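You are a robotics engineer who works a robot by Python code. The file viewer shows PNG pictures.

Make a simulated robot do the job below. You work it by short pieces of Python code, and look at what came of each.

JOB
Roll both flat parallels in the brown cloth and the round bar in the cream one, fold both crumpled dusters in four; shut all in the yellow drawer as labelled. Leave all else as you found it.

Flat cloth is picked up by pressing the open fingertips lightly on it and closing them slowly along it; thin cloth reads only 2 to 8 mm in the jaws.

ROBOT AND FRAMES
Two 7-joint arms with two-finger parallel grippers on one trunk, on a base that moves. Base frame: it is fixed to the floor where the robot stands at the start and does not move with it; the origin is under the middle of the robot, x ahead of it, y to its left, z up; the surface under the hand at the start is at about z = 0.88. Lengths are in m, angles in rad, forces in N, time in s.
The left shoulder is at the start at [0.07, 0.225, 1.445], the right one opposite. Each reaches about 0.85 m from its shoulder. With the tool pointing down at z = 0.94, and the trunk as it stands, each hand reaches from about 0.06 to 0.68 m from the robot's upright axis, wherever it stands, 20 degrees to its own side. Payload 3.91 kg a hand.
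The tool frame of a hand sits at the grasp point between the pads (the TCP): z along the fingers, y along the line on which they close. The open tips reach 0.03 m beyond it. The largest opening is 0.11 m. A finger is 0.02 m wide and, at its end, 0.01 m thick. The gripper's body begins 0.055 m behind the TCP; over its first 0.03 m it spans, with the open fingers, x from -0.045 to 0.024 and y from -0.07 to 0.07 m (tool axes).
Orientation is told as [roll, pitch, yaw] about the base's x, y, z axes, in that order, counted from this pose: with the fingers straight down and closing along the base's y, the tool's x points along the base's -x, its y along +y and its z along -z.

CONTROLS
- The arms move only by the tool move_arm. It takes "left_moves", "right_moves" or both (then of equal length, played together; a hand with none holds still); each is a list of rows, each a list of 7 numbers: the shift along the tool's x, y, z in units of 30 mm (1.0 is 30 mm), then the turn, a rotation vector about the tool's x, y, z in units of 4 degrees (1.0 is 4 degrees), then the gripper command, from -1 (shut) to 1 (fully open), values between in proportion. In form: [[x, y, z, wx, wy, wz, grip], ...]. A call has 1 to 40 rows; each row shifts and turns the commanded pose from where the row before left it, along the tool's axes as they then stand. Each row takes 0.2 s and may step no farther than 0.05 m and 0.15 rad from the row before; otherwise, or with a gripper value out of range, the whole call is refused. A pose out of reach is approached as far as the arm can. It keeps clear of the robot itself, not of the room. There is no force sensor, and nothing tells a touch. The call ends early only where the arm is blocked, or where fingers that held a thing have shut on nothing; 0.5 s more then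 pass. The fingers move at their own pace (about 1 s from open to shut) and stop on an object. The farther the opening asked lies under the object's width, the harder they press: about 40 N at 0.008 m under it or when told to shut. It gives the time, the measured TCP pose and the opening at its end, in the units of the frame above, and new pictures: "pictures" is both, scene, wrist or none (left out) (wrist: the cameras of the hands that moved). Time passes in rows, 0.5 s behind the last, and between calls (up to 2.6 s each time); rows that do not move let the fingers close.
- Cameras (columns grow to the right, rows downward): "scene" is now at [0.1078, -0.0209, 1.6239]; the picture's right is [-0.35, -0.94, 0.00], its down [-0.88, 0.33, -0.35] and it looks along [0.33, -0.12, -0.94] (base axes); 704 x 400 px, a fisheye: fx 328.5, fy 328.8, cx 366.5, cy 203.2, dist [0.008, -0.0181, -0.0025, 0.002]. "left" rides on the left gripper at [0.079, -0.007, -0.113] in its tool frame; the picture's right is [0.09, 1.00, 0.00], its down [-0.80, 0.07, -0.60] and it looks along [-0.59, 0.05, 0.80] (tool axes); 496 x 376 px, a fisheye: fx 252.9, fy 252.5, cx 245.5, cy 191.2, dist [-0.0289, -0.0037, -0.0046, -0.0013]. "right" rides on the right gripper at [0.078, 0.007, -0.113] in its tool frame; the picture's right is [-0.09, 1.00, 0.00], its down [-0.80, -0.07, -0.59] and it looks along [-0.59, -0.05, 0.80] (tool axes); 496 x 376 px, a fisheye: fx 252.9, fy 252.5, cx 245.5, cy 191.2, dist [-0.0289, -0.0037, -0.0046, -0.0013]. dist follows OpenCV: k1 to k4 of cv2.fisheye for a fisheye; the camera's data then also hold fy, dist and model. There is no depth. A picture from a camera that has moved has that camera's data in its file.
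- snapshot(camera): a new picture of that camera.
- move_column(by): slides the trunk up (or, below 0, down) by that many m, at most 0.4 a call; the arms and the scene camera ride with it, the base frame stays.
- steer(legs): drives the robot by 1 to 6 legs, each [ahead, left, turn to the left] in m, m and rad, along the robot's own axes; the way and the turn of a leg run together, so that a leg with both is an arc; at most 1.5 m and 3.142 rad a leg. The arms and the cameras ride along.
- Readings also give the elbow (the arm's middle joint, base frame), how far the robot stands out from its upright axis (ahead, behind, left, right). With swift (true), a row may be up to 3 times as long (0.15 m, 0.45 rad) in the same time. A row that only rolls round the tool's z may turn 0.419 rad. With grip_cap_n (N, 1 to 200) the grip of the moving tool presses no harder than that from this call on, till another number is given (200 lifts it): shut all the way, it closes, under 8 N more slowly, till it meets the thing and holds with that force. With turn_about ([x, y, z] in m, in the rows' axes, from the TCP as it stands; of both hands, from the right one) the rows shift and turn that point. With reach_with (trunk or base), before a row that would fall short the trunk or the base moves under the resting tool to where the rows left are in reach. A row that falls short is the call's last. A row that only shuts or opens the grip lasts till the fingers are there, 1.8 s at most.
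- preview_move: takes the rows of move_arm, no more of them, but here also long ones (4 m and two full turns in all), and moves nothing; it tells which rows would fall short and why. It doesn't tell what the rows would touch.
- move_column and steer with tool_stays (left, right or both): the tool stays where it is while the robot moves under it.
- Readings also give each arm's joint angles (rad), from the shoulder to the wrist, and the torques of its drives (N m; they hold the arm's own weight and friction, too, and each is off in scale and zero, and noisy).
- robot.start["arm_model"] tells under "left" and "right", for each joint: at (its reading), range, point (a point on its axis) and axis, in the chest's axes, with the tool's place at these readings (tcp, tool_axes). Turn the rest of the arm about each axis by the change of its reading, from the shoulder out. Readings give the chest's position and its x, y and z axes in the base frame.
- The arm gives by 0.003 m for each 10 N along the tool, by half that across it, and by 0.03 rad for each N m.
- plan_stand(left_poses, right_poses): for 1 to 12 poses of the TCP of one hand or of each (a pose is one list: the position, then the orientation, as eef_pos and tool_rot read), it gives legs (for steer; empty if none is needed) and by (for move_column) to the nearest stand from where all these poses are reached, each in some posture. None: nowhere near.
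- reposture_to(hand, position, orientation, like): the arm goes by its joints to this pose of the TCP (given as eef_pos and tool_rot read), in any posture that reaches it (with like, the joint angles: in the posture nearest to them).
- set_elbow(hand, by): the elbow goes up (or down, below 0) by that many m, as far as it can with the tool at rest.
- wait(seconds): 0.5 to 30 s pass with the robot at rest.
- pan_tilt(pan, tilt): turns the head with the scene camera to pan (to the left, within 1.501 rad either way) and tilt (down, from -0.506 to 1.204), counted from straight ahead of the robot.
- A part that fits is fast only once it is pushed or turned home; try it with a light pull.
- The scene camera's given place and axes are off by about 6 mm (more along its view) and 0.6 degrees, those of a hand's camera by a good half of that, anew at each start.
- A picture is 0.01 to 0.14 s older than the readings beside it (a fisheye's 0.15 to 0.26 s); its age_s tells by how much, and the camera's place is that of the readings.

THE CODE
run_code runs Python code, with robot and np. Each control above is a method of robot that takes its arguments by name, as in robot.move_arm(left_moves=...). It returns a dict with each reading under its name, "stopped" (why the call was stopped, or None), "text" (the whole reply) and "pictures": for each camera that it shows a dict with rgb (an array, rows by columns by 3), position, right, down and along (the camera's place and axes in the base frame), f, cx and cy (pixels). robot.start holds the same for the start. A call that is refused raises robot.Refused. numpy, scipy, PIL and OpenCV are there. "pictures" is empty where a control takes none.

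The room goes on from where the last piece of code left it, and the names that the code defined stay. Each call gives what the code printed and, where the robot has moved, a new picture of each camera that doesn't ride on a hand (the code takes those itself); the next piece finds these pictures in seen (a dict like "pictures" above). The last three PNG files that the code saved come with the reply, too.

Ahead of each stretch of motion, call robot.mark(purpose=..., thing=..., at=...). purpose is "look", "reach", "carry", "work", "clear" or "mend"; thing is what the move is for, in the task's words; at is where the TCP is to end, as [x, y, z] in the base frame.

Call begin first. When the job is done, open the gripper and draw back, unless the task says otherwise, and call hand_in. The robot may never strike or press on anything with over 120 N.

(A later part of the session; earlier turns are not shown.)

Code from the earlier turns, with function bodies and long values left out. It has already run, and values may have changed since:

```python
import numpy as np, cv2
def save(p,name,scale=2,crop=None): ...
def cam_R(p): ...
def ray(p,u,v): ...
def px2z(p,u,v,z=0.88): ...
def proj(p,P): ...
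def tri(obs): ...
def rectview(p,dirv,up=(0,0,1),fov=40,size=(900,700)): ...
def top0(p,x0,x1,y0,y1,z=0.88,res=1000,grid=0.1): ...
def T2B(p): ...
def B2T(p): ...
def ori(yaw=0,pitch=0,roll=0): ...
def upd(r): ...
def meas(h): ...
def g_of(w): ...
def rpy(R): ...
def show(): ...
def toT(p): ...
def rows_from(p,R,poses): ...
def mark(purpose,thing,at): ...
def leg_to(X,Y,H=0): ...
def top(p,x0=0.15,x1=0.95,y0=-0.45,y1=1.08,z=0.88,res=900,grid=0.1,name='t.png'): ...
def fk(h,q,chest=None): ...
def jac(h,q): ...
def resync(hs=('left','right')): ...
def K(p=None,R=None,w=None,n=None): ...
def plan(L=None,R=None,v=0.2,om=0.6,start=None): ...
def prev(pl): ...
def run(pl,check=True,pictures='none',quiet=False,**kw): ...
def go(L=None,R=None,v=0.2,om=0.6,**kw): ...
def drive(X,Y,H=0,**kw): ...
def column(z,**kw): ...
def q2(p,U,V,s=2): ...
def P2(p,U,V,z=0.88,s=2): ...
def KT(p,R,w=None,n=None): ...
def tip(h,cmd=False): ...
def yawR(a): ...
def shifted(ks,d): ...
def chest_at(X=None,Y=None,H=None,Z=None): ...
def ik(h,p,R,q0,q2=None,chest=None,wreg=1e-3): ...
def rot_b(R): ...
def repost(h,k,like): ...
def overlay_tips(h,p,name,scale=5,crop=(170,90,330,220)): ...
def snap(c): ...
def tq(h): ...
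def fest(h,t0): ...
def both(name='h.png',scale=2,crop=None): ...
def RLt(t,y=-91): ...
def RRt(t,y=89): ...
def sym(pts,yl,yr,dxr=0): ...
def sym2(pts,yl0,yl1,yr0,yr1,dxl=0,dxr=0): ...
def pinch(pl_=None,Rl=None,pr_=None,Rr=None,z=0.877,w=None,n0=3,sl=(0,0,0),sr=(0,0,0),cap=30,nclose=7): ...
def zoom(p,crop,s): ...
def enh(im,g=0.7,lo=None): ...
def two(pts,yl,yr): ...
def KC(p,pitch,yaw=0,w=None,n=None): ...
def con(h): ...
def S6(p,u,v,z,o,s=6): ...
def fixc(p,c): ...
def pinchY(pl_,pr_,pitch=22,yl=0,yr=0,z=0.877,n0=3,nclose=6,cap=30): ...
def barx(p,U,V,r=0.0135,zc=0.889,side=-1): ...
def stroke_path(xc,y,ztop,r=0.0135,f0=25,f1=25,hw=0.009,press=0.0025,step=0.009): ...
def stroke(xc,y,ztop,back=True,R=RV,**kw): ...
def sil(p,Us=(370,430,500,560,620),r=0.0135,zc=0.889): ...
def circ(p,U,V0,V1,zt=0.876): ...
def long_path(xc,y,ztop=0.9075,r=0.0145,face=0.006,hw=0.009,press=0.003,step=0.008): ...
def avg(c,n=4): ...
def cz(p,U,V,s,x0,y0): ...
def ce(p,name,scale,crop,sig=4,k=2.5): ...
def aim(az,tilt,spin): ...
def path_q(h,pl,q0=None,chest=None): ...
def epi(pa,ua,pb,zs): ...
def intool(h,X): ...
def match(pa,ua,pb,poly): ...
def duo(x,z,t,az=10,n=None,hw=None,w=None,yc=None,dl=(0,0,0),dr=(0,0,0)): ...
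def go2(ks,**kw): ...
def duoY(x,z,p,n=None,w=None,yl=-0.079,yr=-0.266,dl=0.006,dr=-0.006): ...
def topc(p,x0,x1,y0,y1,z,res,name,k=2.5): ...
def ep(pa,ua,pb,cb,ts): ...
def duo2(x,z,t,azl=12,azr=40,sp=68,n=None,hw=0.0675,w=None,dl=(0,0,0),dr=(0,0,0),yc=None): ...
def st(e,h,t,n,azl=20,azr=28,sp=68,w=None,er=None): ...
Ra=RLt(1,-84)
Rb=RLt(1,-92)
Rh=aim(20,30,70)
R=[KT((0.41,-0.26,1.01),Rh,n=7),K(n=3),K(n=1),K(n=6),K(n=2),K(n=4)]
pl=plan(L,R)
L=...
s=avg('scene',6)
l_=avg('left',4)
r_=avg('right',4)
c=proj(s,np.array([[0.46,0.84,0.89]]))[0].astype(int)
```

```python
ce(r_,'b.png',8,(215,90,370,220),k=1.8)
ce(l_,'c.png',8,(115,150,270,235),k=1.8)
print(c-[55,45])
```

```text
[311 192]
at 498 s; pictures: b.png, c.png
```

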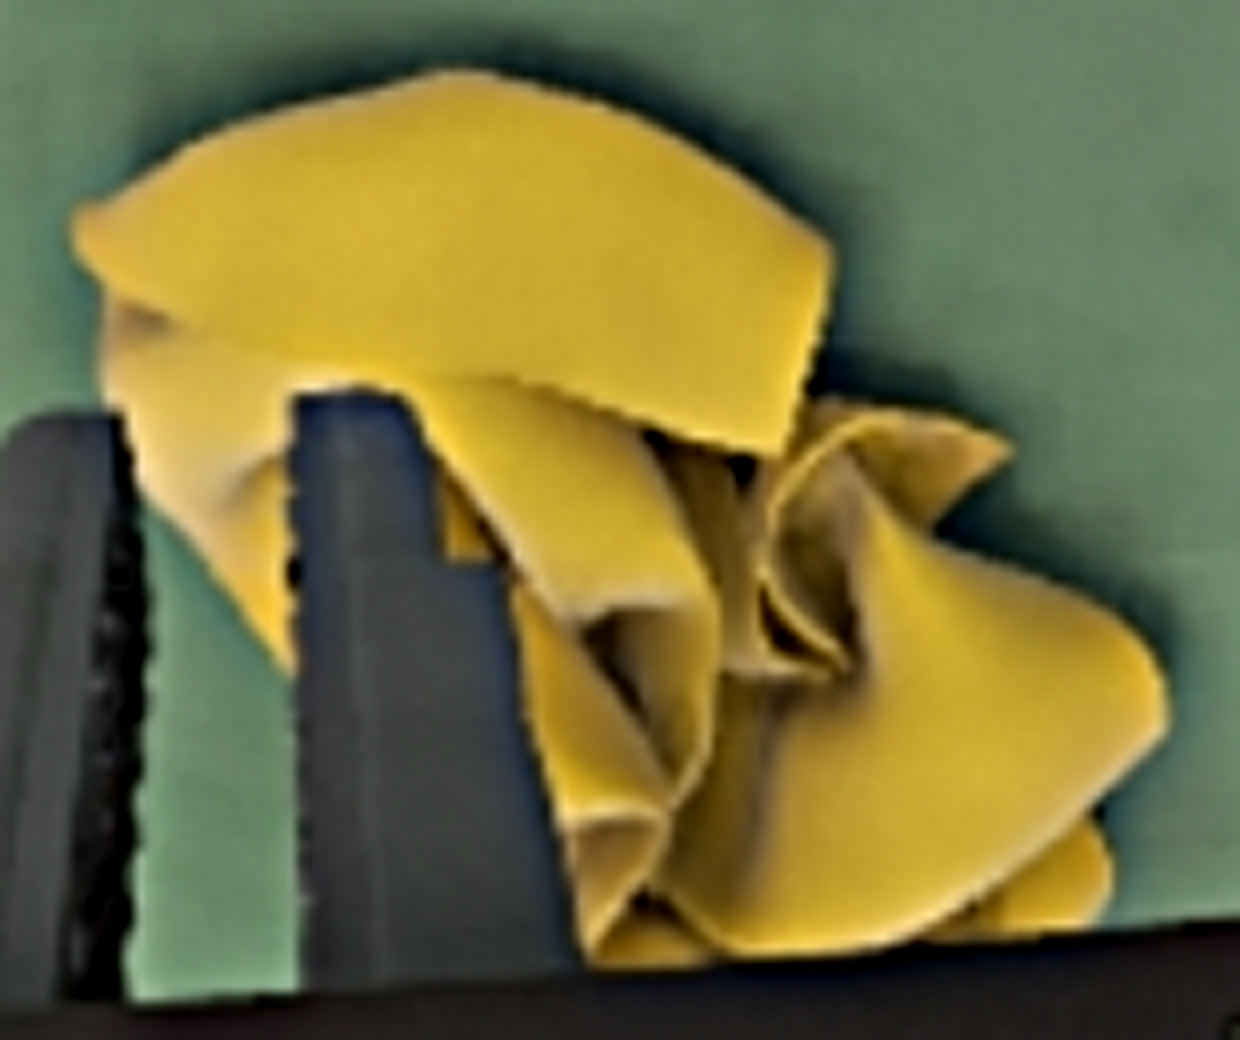

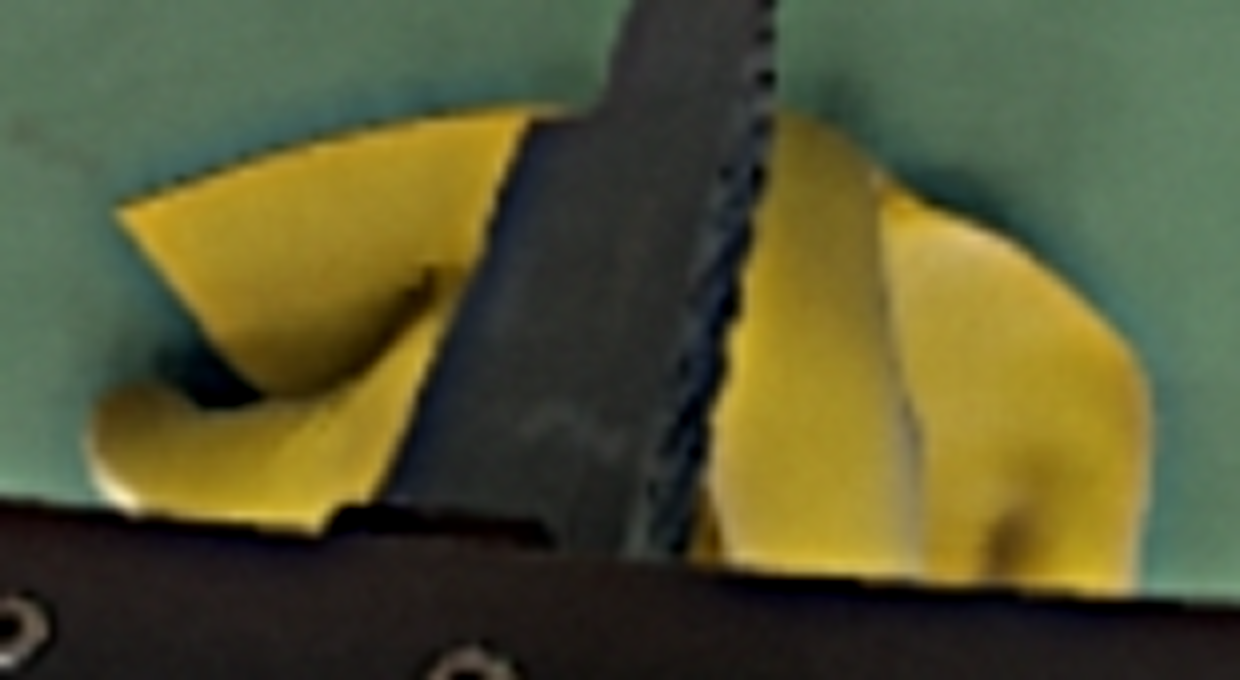

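```python
S=lambda U,V: cz(s,U,V,10,311,192); Rr=lambda U,V: cz(r_,U,V,8,215,90); Ll=lambda U,V: cz(l_,U,V,8,115,150)
for nm,obs in dict(A=[S(835,540),Rr(780,455)],A2=[S(925,572),Rr(830,250)],C=[S(805,680),Rr(1012,452)],farR=[S(880,180),Rr(75,235)],top=[S(985,400),Rr(460,70)],t1=[S(700,505),Rr(700,610)],B=[S(288,733),Ll(115,212)],loopL=[S(460,795),Ll(90,440)],loopR=[S(660,795),Rr(1168,710)]).items():
    X,e=tri(obs); print(nm,np.round(X,4),e)
print(px2z(*Ll(115,212),0.878),px2z(*S(288,733),0.878))
print(r_['position'],l_['position'],s['position'])
```

```text
A [0.4316 0.7715 0.9038] [array([-0.3, -1. ]), array([ 2.3, -0.6])]
A2 [0.4297 0.7476 0.8884] [array([-0.3, -0.9]), array([ 2.2, -0.7])]
C [0.4027 0.7789 0.882 ] [array([-0.3, -0.9]), array([ 1.9, -0.6])]
farR [0.5365 0.7541 0.9062] [array([ 0.1, -0.9]), array([ 2. , -0.2])]
top [0.4803 0.7286 0.8886] [array([-0.2, -1.2]), array([ 2.9, -0.6])]
t1 [0.4429 0.8048 0.9016] [array([-0.2, -1. ]), array([ 2.2, -0.5])]
B [0.392  0.9058 0.8748] [array([ 0.9, -1.1]), array([-2.5, -1.4])]
loopL [0.3755 0.8629 0.873 ] [array([ 0.6, -0.9]), array([-1.8, -1. ])]
loopR [0.3713 0.8162 0.8851] [array([-0.5, -1.2]), array([ 2.4, -0.8])]
[0.39508819 0.90522853 0.878     ] [0.38767378 0.90757275 0.878     ]
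[0.38460025 0.60625871 1.1169    ] [0.44925002 1.06785648 1.1177    ] [0.06510814 0.83913817 1.6376    ]
at 498 s; pictures: none, as the robot has not moved
```

```python
RA=ori(0,0,-35); TA=np.array([0.447,0.756,0.897])
mark('reach','yellow duster: raised corner',TA-0.03*RA[:,2])
L=[KT(TA-0.06*RA[:,2],RA,0.024)]
R=[KT((0.44,0.66,1.0),aim(30,32,70),0.035)]
pl=plan(L,R,om=0.7); print(len(pl['left']),prev(pl))
```

```text
14 every row is in reach
at 498 s; pictures: scene
```

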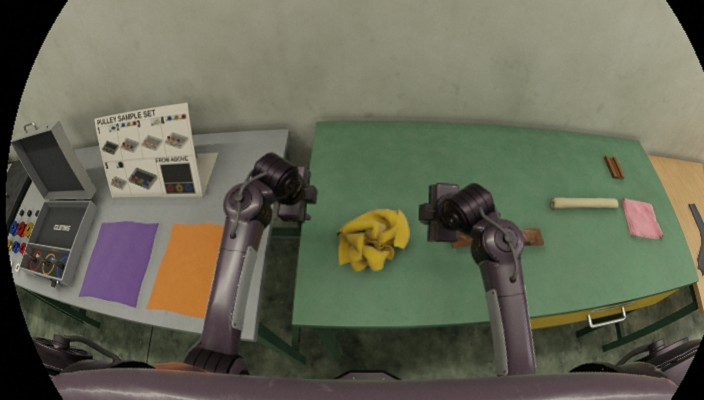

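```python
r_old=r_
run(pl); show()
l_=avg('left',4); r_=avg('right',4); both('h.png')
A0=np.array([0.434,0.769,0.904])
cl=proj(l_,A0[None])[0].astype(int); cr=proj(r_,A0[None])[0].astype(int); print(cl,cr)
ce(l_,'a.png',9,(cl[0]-60,cl[1]-50,cl[0]+60,cl[1]+50),k=1.6); ce(r_,'b.png',9,(cr[0]-60,cr[1]-50,cr[0]+60,cr[1]+50),k=1.6)
```

```text
left err mm [-0.4  0.9 -0.4] rot 0.19 w 0.0237 tq [14.62, -5.27, -1.5, 6.7, -0.26, 0.57, 0.01]
right err mm [ 1.1  0.5 -0. ] rot 0.13 w 0.0346 tq [6.96, 0.47, -1.62, 9.79, 0.12, 0.41, -0.13]
left [0.4466 0.8085 0.9703] rpy [-35.2   0.    0.1] w 0.0237 q [0.41, -0.175, 0.017, 1.011, -1.206, -1.089, 1.222] elb [0.14 1.01 1.18]
right [0.4273 0.6526 1.0254] rpy [-30.4 -10.3 102.8] w 0.0346 q [-0.052, -0.166, 0.328, 1.84, -0.96, -1.222, -1.127] elb [0.01 0.66 1.15]
t 504.1 robot [-0.064  0.844] -0.002 chest z 1.4432 stopped None
[253 118] [284 172]
at 504 s; pictures: scene, h.png, a.png, b.png
```

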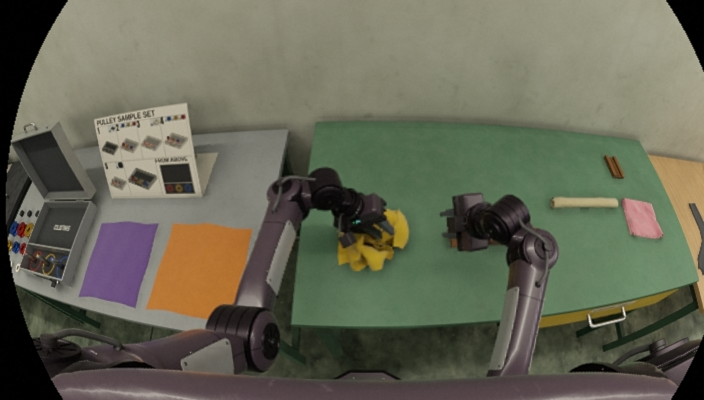

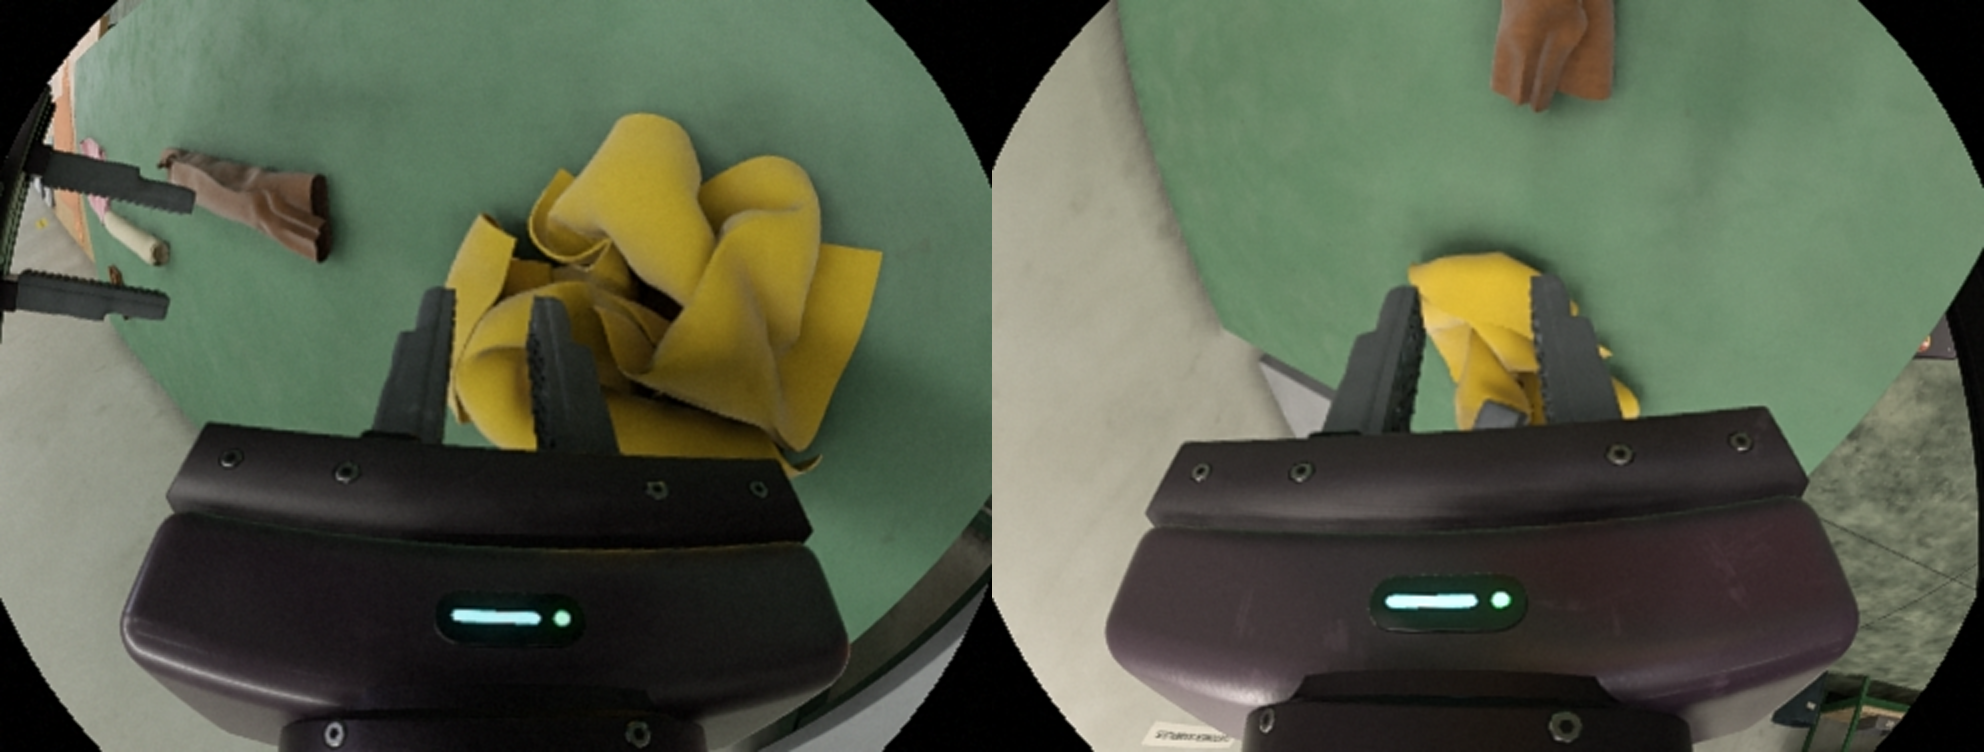

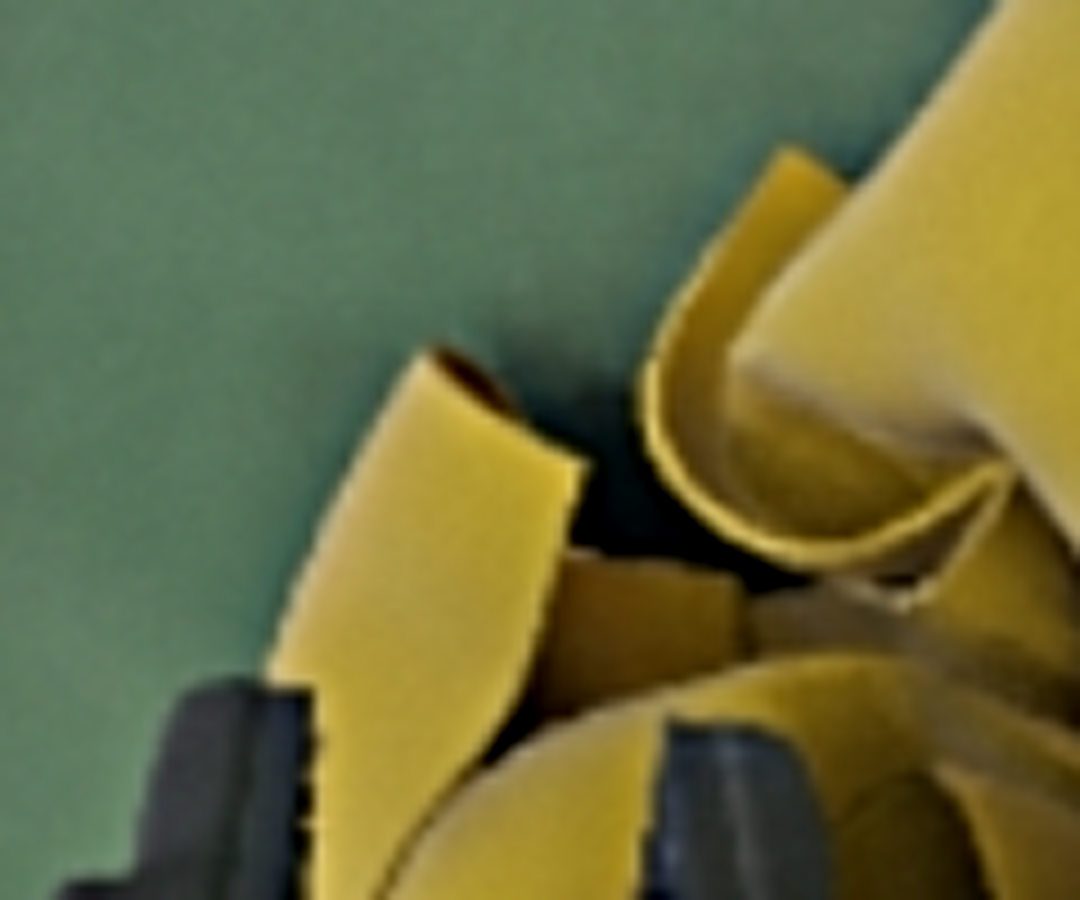

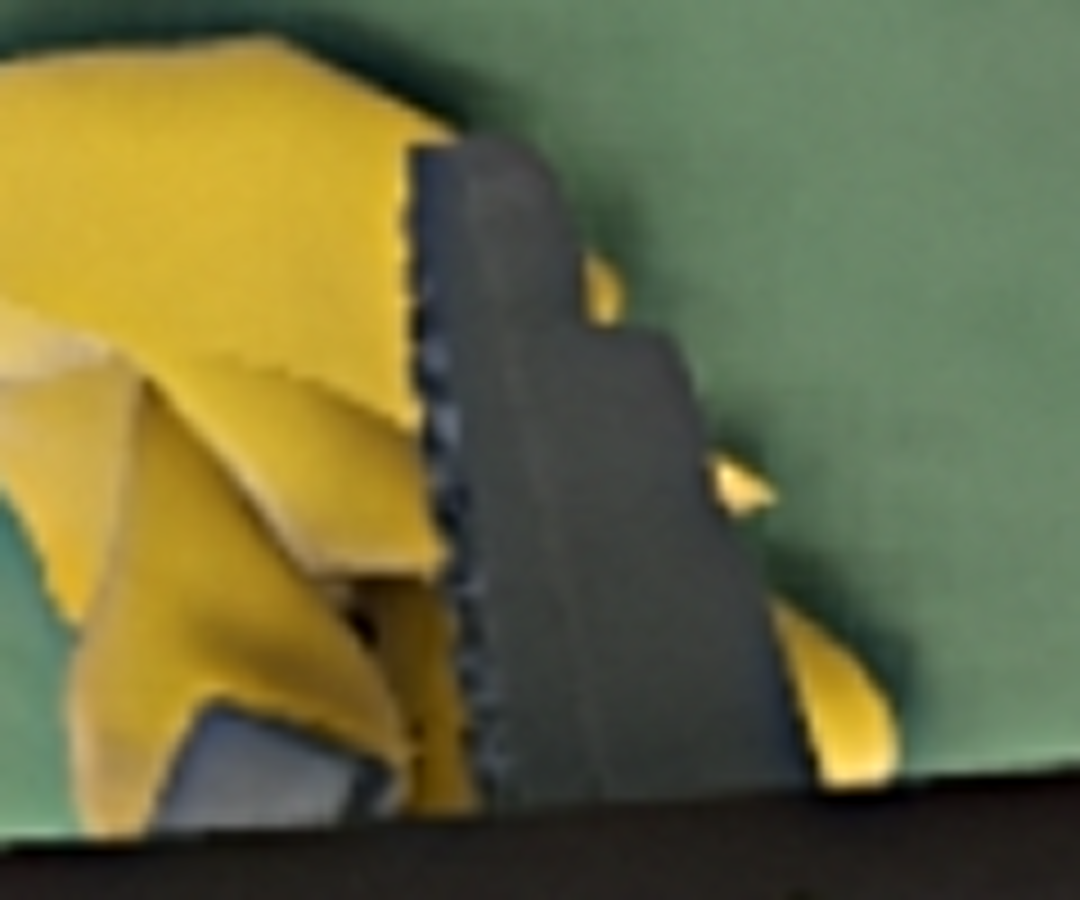

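```python
Ro=lambda U,V: cz(r_old,U,V,8,215,90); Ln=lambda U,V: cz(l_,U,V,9,cl[0]-60,cl[1]-50)
pts={}
for nm,obs in dict(A=[Ln(587,462),Ro(780,455)],A2=[Ln(432,347),Ro(830,250)],C=[Ln(790,146),Ro(1012,452)],E=[Ln(480,765),Ro(510,378)]).items():
    X,e=tri(obs); pts[nm]=X; print(nm,np.round(X,4),e,intool('left',X))
for nm,(U,V) in dict(r1=(700,680),r2=(600,715),r3=(520,750),e1=(550,600),e2=(520,690)).items():
    print(nm,[np.round(px2z(*Ln(U,V),z),4).tolist() for z in (0.895,0.9,0.905)])
```

```text
A [0.4336 0.7727 0.904 ] [array([-0.1,  0.6]), array([ 0.5, -0. ])] [0.013  0.0089 0.0448]
A2 [0.4313 0.7469 0.8916] [array([0., 0.]), array([ 0., -0.])] [ 0.0154 -0.005   0.0698]
C [0.4048 0.7782 0.8849] [array([ 0.1, -0.4]), array([-0.3, -0. ])] [0.0418 0.0245 0.0572]
E [0.4686 0.7658 0.9062] [array([-0.9,  3.8]), array([ 3. , -0.6])] [-0.0219  0.0021  0.047 ]
r1 [[0.454, 0.7821, 0.895], [0.4515, 0.7846, 0.9], [0.449, 0.7871, 0.905]]
r2 [[0.4612, 0.7721, 0.895], [0.4585, 0.7749, 0.9], [0.4558, 0.7777, 0.905]]
r3 [[0.4681, 0.7638, 0.895], [0.4652, 0.7668, 0.9], [0.4623, 0.7698, 0.905]]
e1 [[0.4515, 0.7652, 0.895], [0.449, 0.7682, 0.9], [0.4466, 0.7712, 0.905]]
e2 [[0.4618, 0.763, 0.895], [0.4591, 0.7661, 0.9], [0.4563, 0.7691, 0.905]]
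at 504 s; pictures: none, as the robot has not moved
```

```python
RA=ori(0,0,-40); Ev=np.array([0.444,0.772,0.9045]); zt=RA[:,2]; yt=RA[:,1]
T1=Ev+0.013*zt-0.004*yt; T2=Ev+0.020*zt-0.002*yt
print(T1,T2)
mark('reach','yellow duster: raised corner',T2-0.03*zt)
go([KT(T1-0.02*zt,RA,0.022,3),KT(T1,RA,n=3)])
l_=avg('left',3); ce(l_,'a.png',7,(170,70,330,220),k=1.6); both('h.png')
```

```text
[0.444      0.76057958 0.89711257] [0.444      0.75761216 0.89046469]
left err mm [-0.   0.6 -0.4] rot 0.29 w 0.0195 tq [14.58, -4.69, -0.93, 6.42, -0.59, 0.52, 0.04]
at 507 s; pictures: scene, a.png, h.png
```

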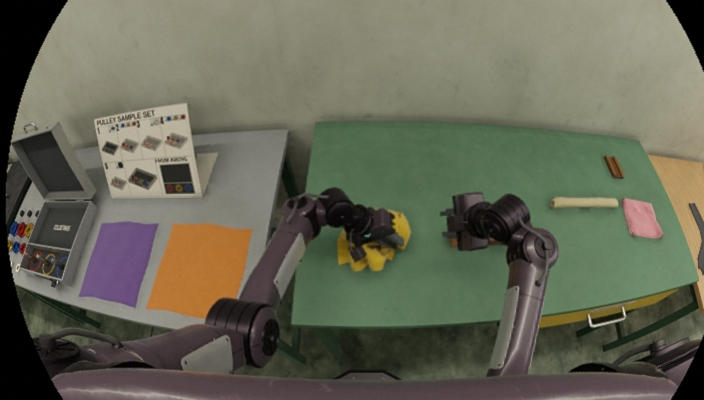

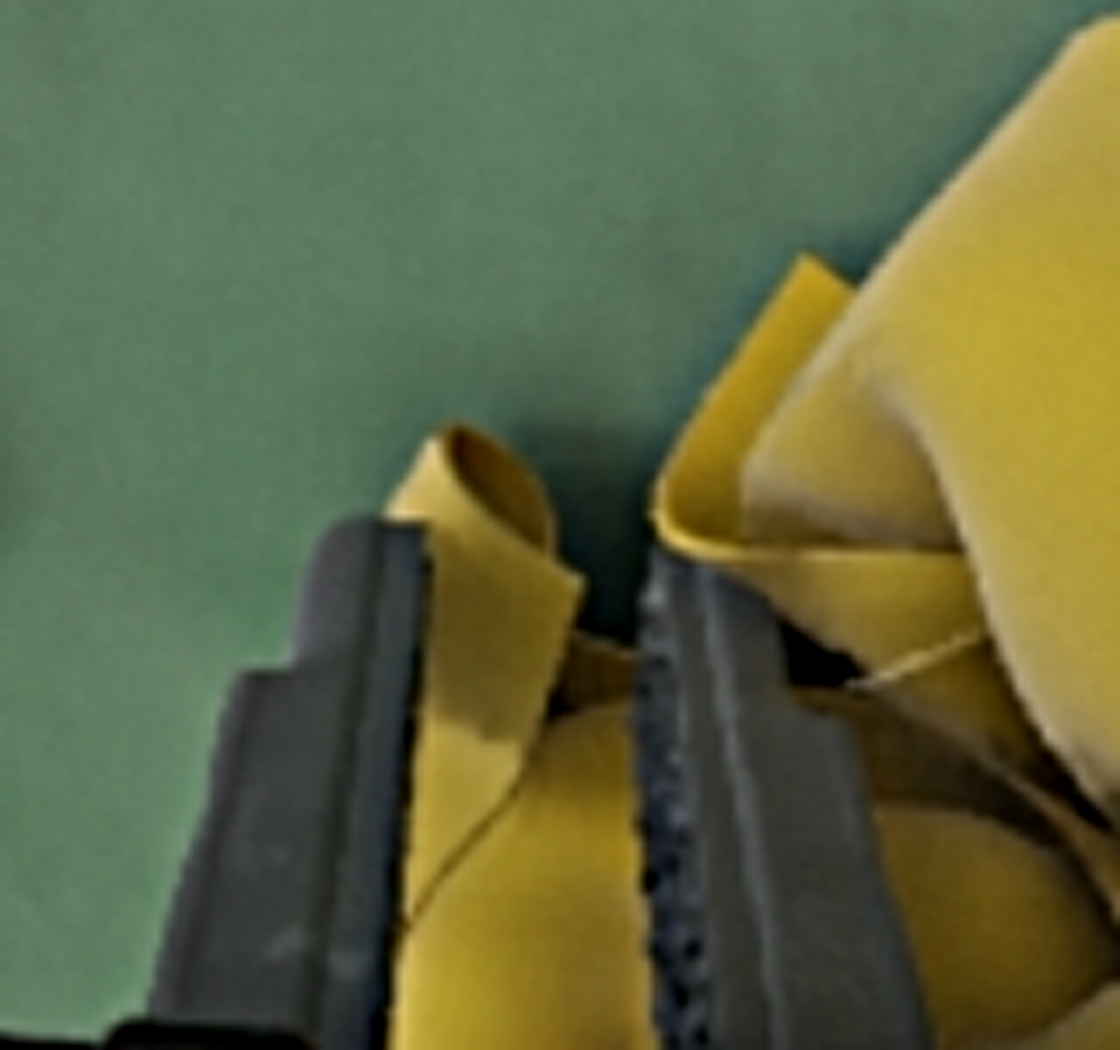

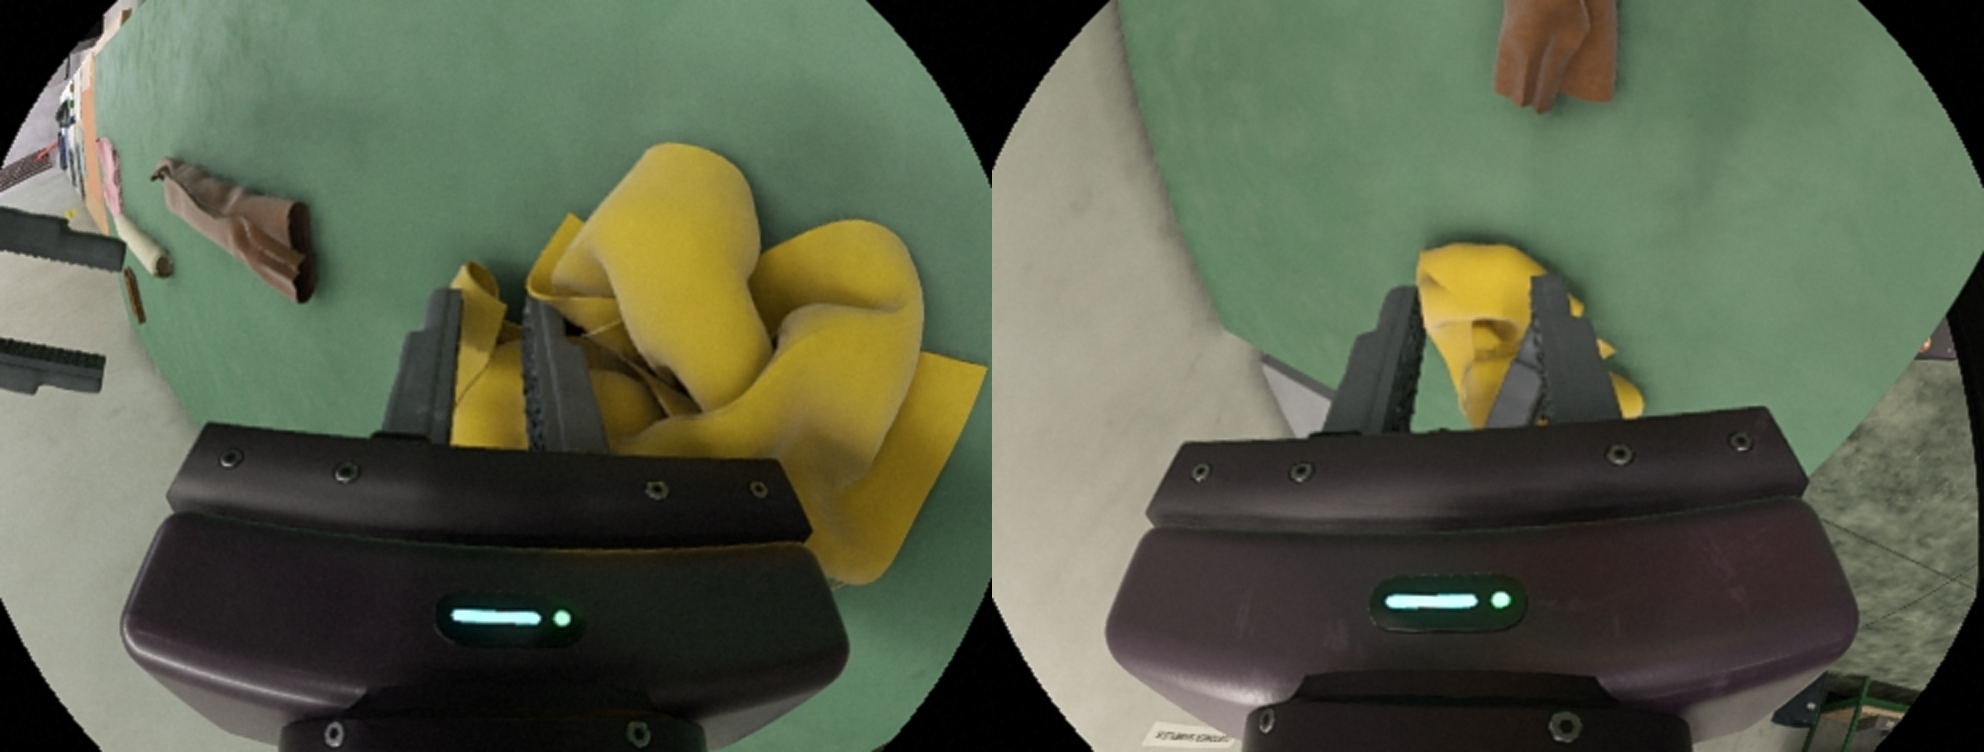

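```python
T2=Ev+0.022*zt-0.003*yt+[-0.001,0,0]
go([KT(T2,RA,0.014,3),K(w=0.0,n=3),K(n=1),KT(T2+[0,0.0,0.05],ori(-5,0,-30),n=4)],grip_cap_n=30)
l_=avg('left',3); ce(l_,'a.png',7,(170,70,330,220),k=1.6); both('h.png')
```

```text
left err mm [0.6 1.2 0. ] rot 0.22 w 0.0018 tq [14.43, -5.57, -0.85, 7.49, -0.28, 0.5, 0.03]
at 511 s; pictures: scene, a.png, h.png
```

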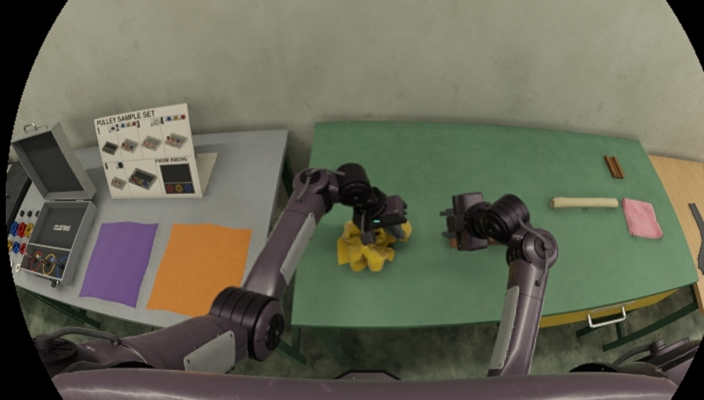

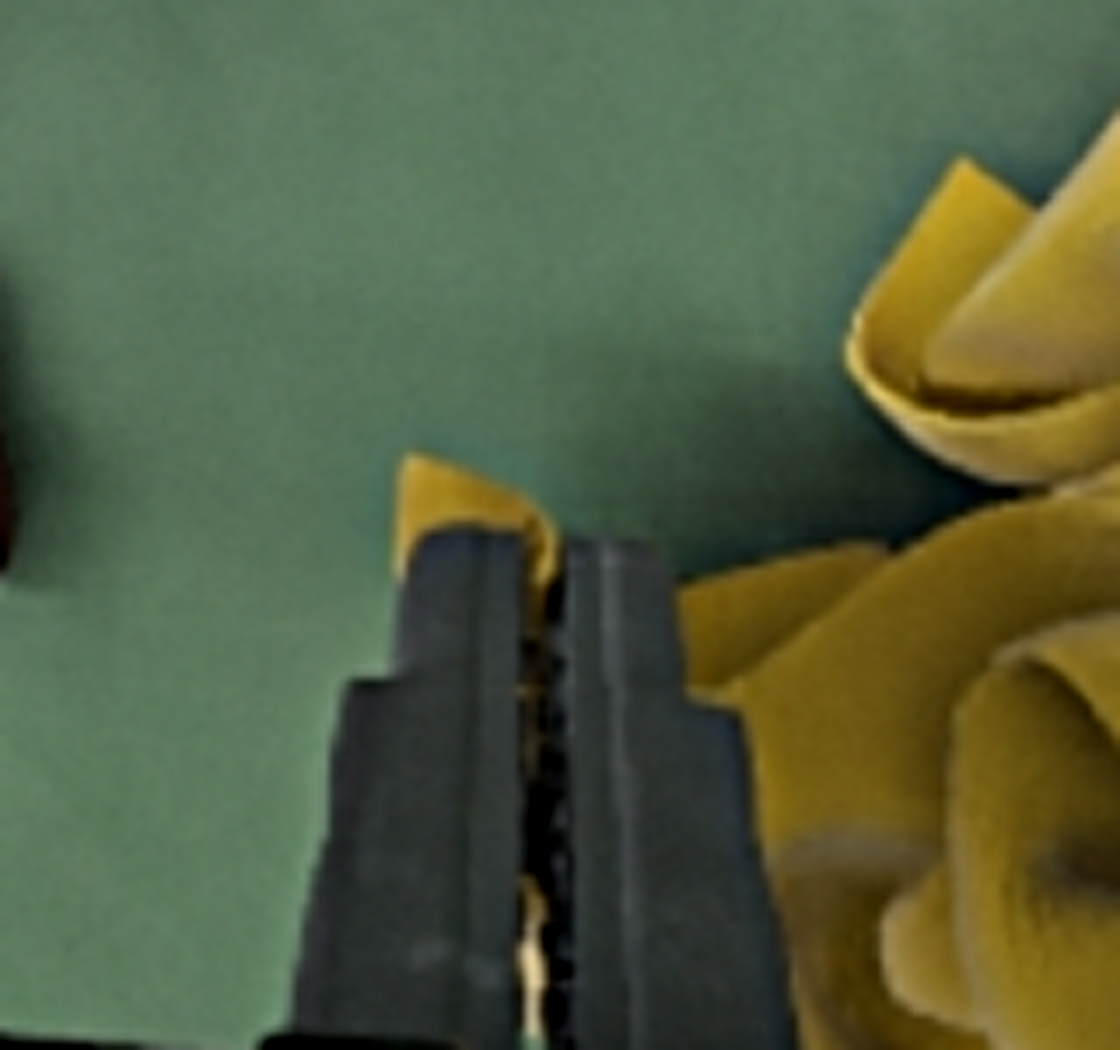

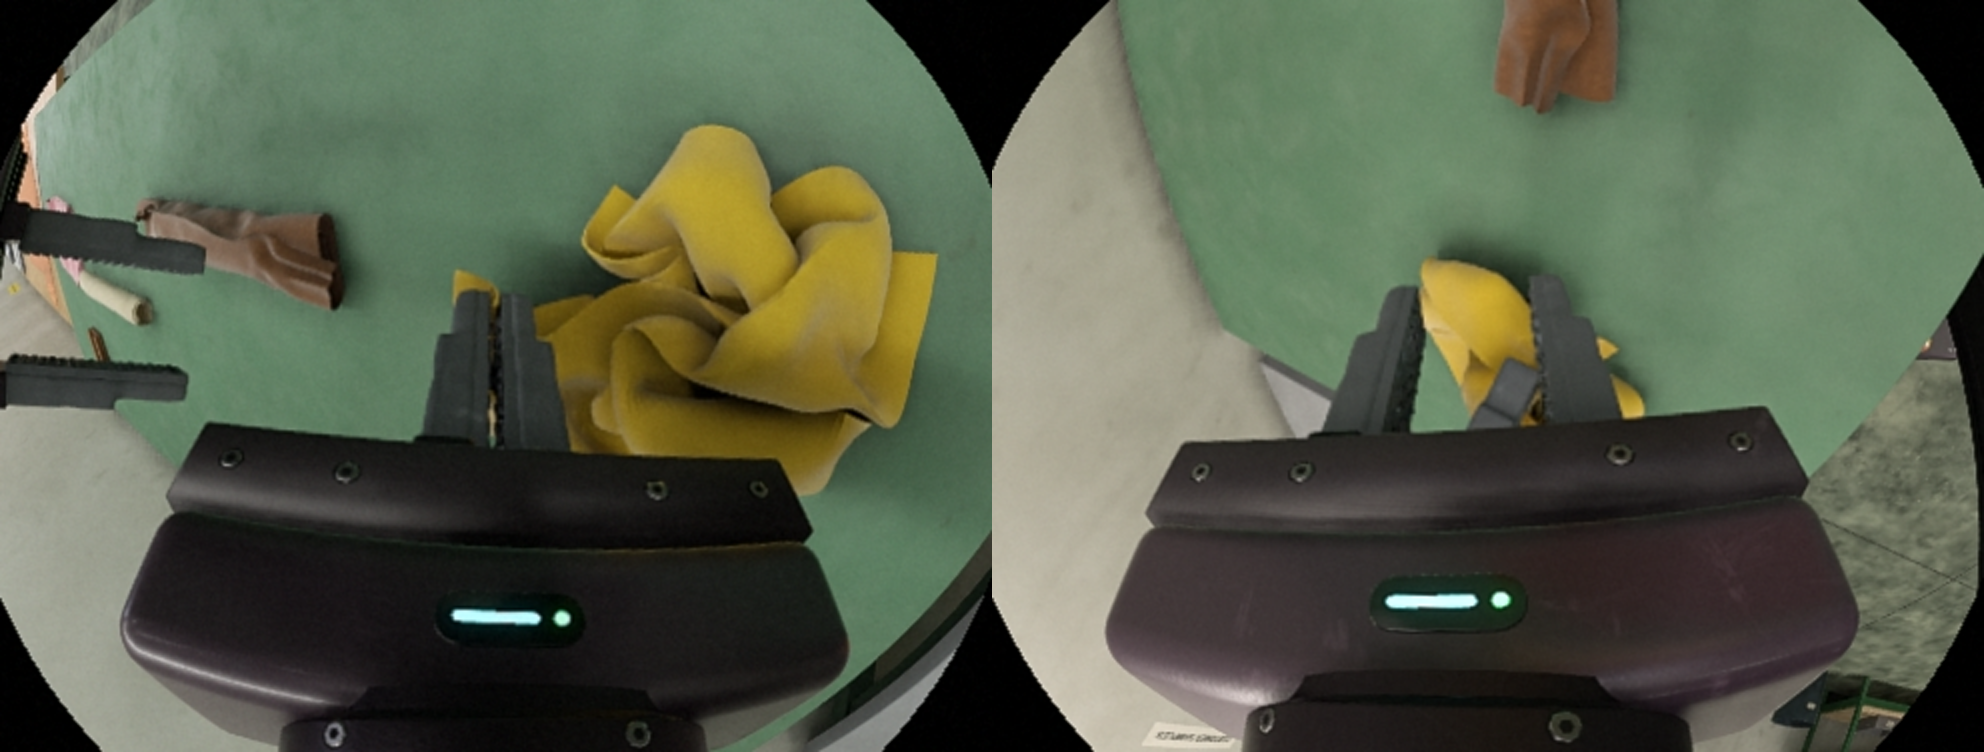

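```python
mark('work','yellow duster: lift by its corner to shake it out',(0.43,0.88,1.36))
L=[KT((0.45,0.79,1.06),aim(-75,38,45),n=6),KT((0.455,0.83,1.20),aim(-55,55,-10),n=7),KT((0.455,0.86,1.31),aim(-38,73,-58),n=7),KT((0.455,0.87,1.36),aim(-28,85,-90),n=6)]
R=[KT((0.41,0.65,1.03),aim(30,42,55),n=6),KT((0.38,0.65,1.06),aim(34,58,30),n=7),KT((0.35,0.66,1.08),aim(38,72,10),n=7),KT((0.34,0.67,1.08),aim(40,78,0),n=6)]
pl=plan(L,R); print(len(pl['left']),prev(pl))
```

```text
26 every row is in reach
at 511 s; pictures: scene
```

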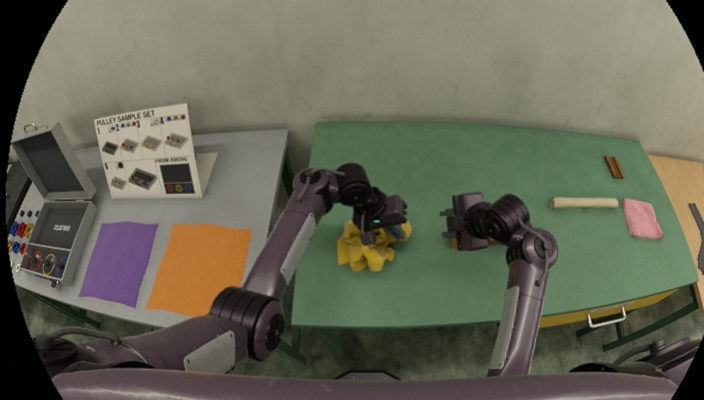

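```python
run(pl); show()
s=avg('scene',3); l_=avg('left',3); r_=avg('right',3); both('h.png'); save(s,'s.png',3,(220,60,520,330))
```

```text
left err mm [ 1.1  3.7 -0. ] rot 0.12 w 0.0021 tq [8.88, 1.64, 4.48, 5.77, 1.14, 0.87, 0.02]
right err mm [ 1.8  1.1 -0.6] rot 0.22 w 0.0346 tq [1.07, 4.27, 2.9, 9.95, 0.37, 0.92, -0.08]
left [0.4297 0.8877 1.3626] rpy [  85.    -0.1 -118. ] w 0.0021 q [0.264, 0.675, -0.569, 2.417, -0.035, -0.796, -0.838] elb [0.08 1.25 1.22]
right [0.3194 0.6522 1.0856] rpy [  0.2 -78.2  39.8] w 0.0346 q [-0.703, 0.379, 0.222, 2.063, -0.665, 0.199, 0.232] elb [-0.16  0.5   1.22]
t 518.2 robot [-0.064  0.844] -0.002 chest z 1.4435 stopped None
at 519 s; pictures: scene, h.png, s.png
```

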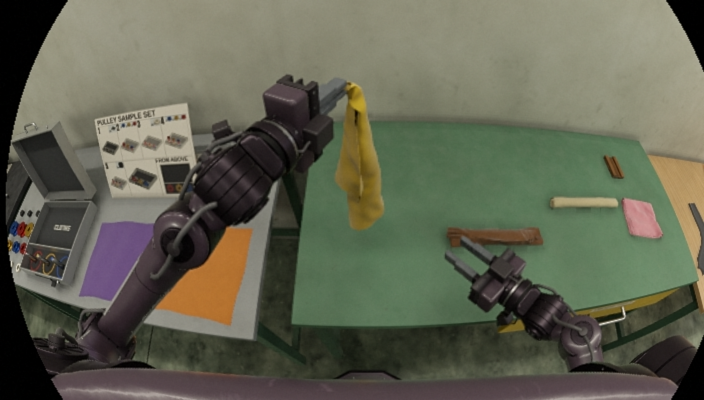

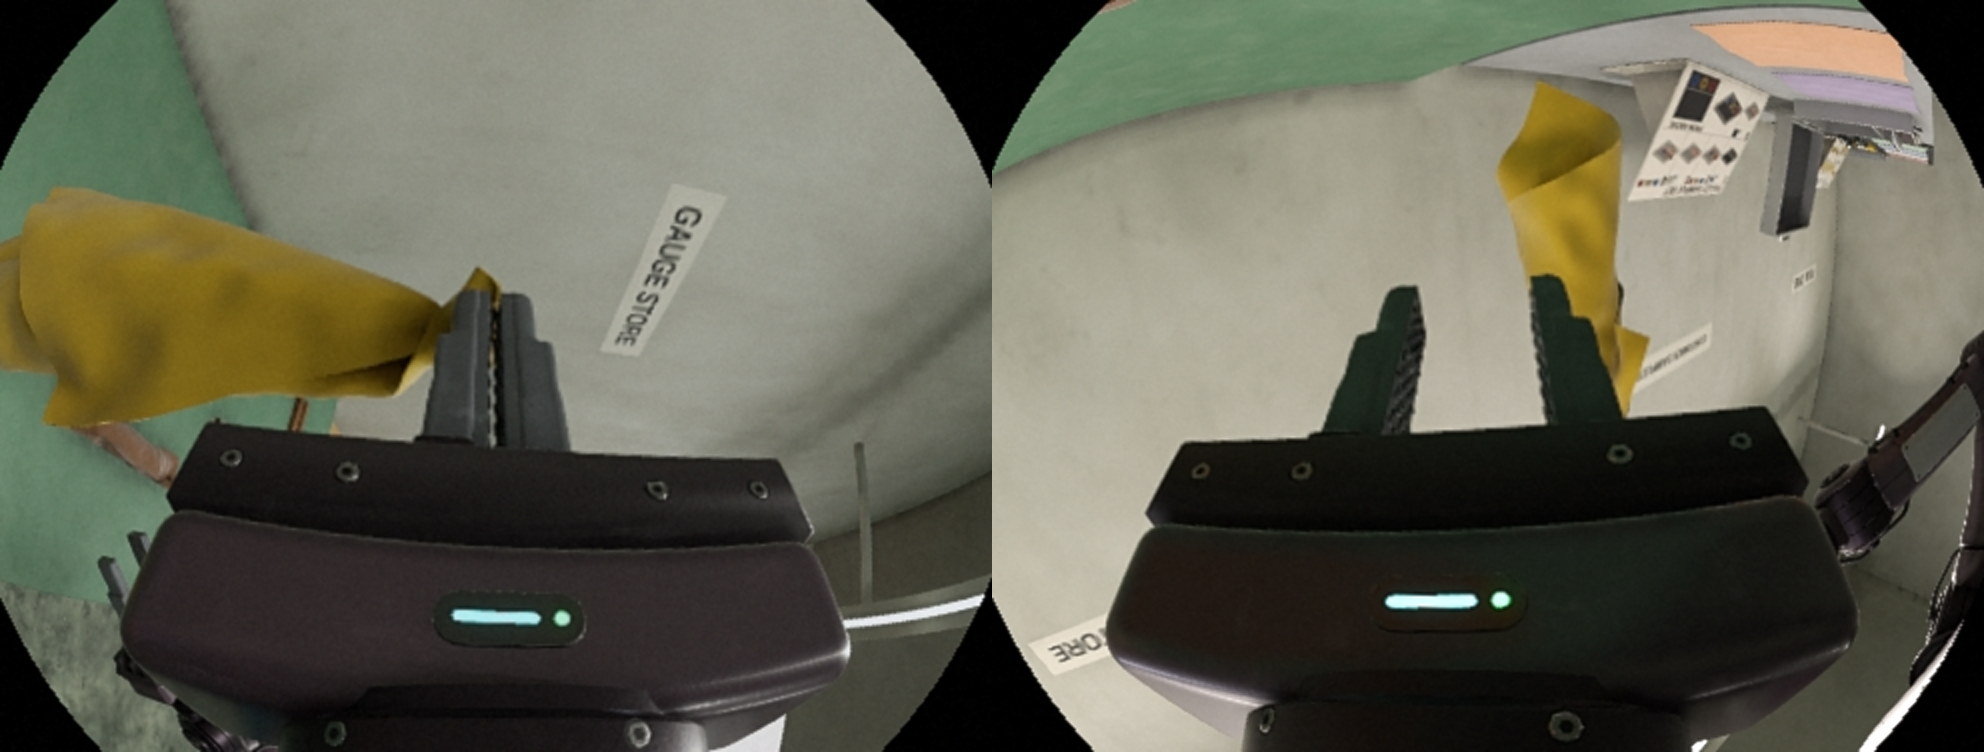

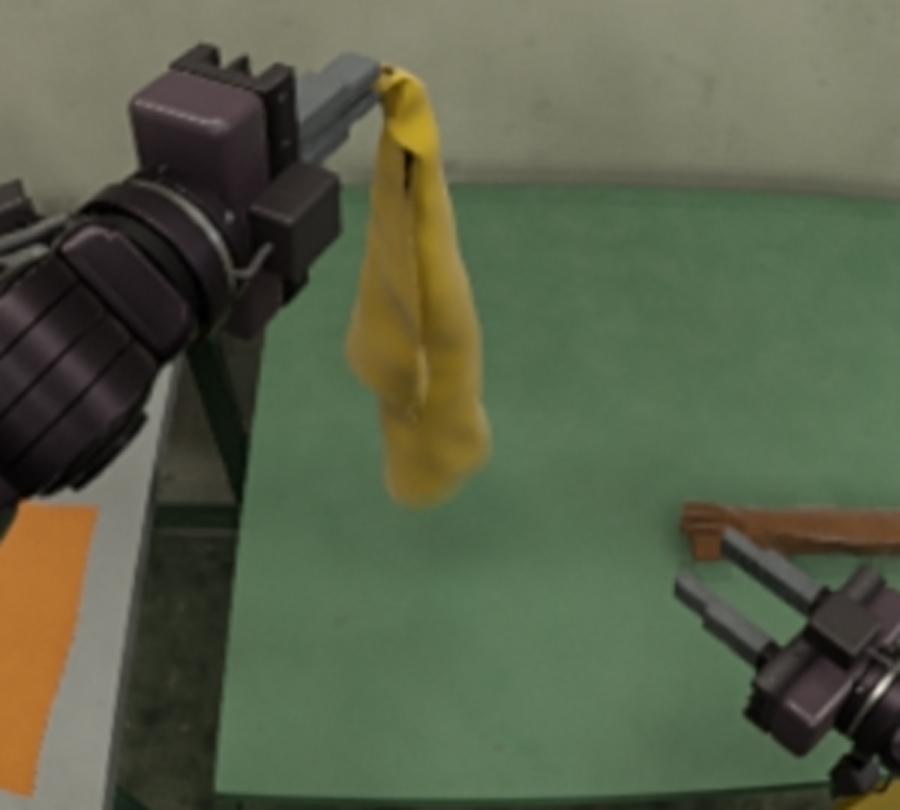

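```python
s=avg('scene',3); l_=avg('left',3); r_=avg('right',3)
def bright(p,g=0.7):
    q=dict(p); q['rgb']=(255*(p['rgb']/255.)**g).astype(np.uint8); return q
ce(bright(l_),'a.png',6,(0,80,230,230),k=2.2); ce(bright(r_),'b.png',6,(230,30,350,220),k=2.2); ce(bright(s),'c.png',8,(320,70,400,240),k=2.5)
```

```text
at 519 s; pictures: a.png, b.png, c.png
```

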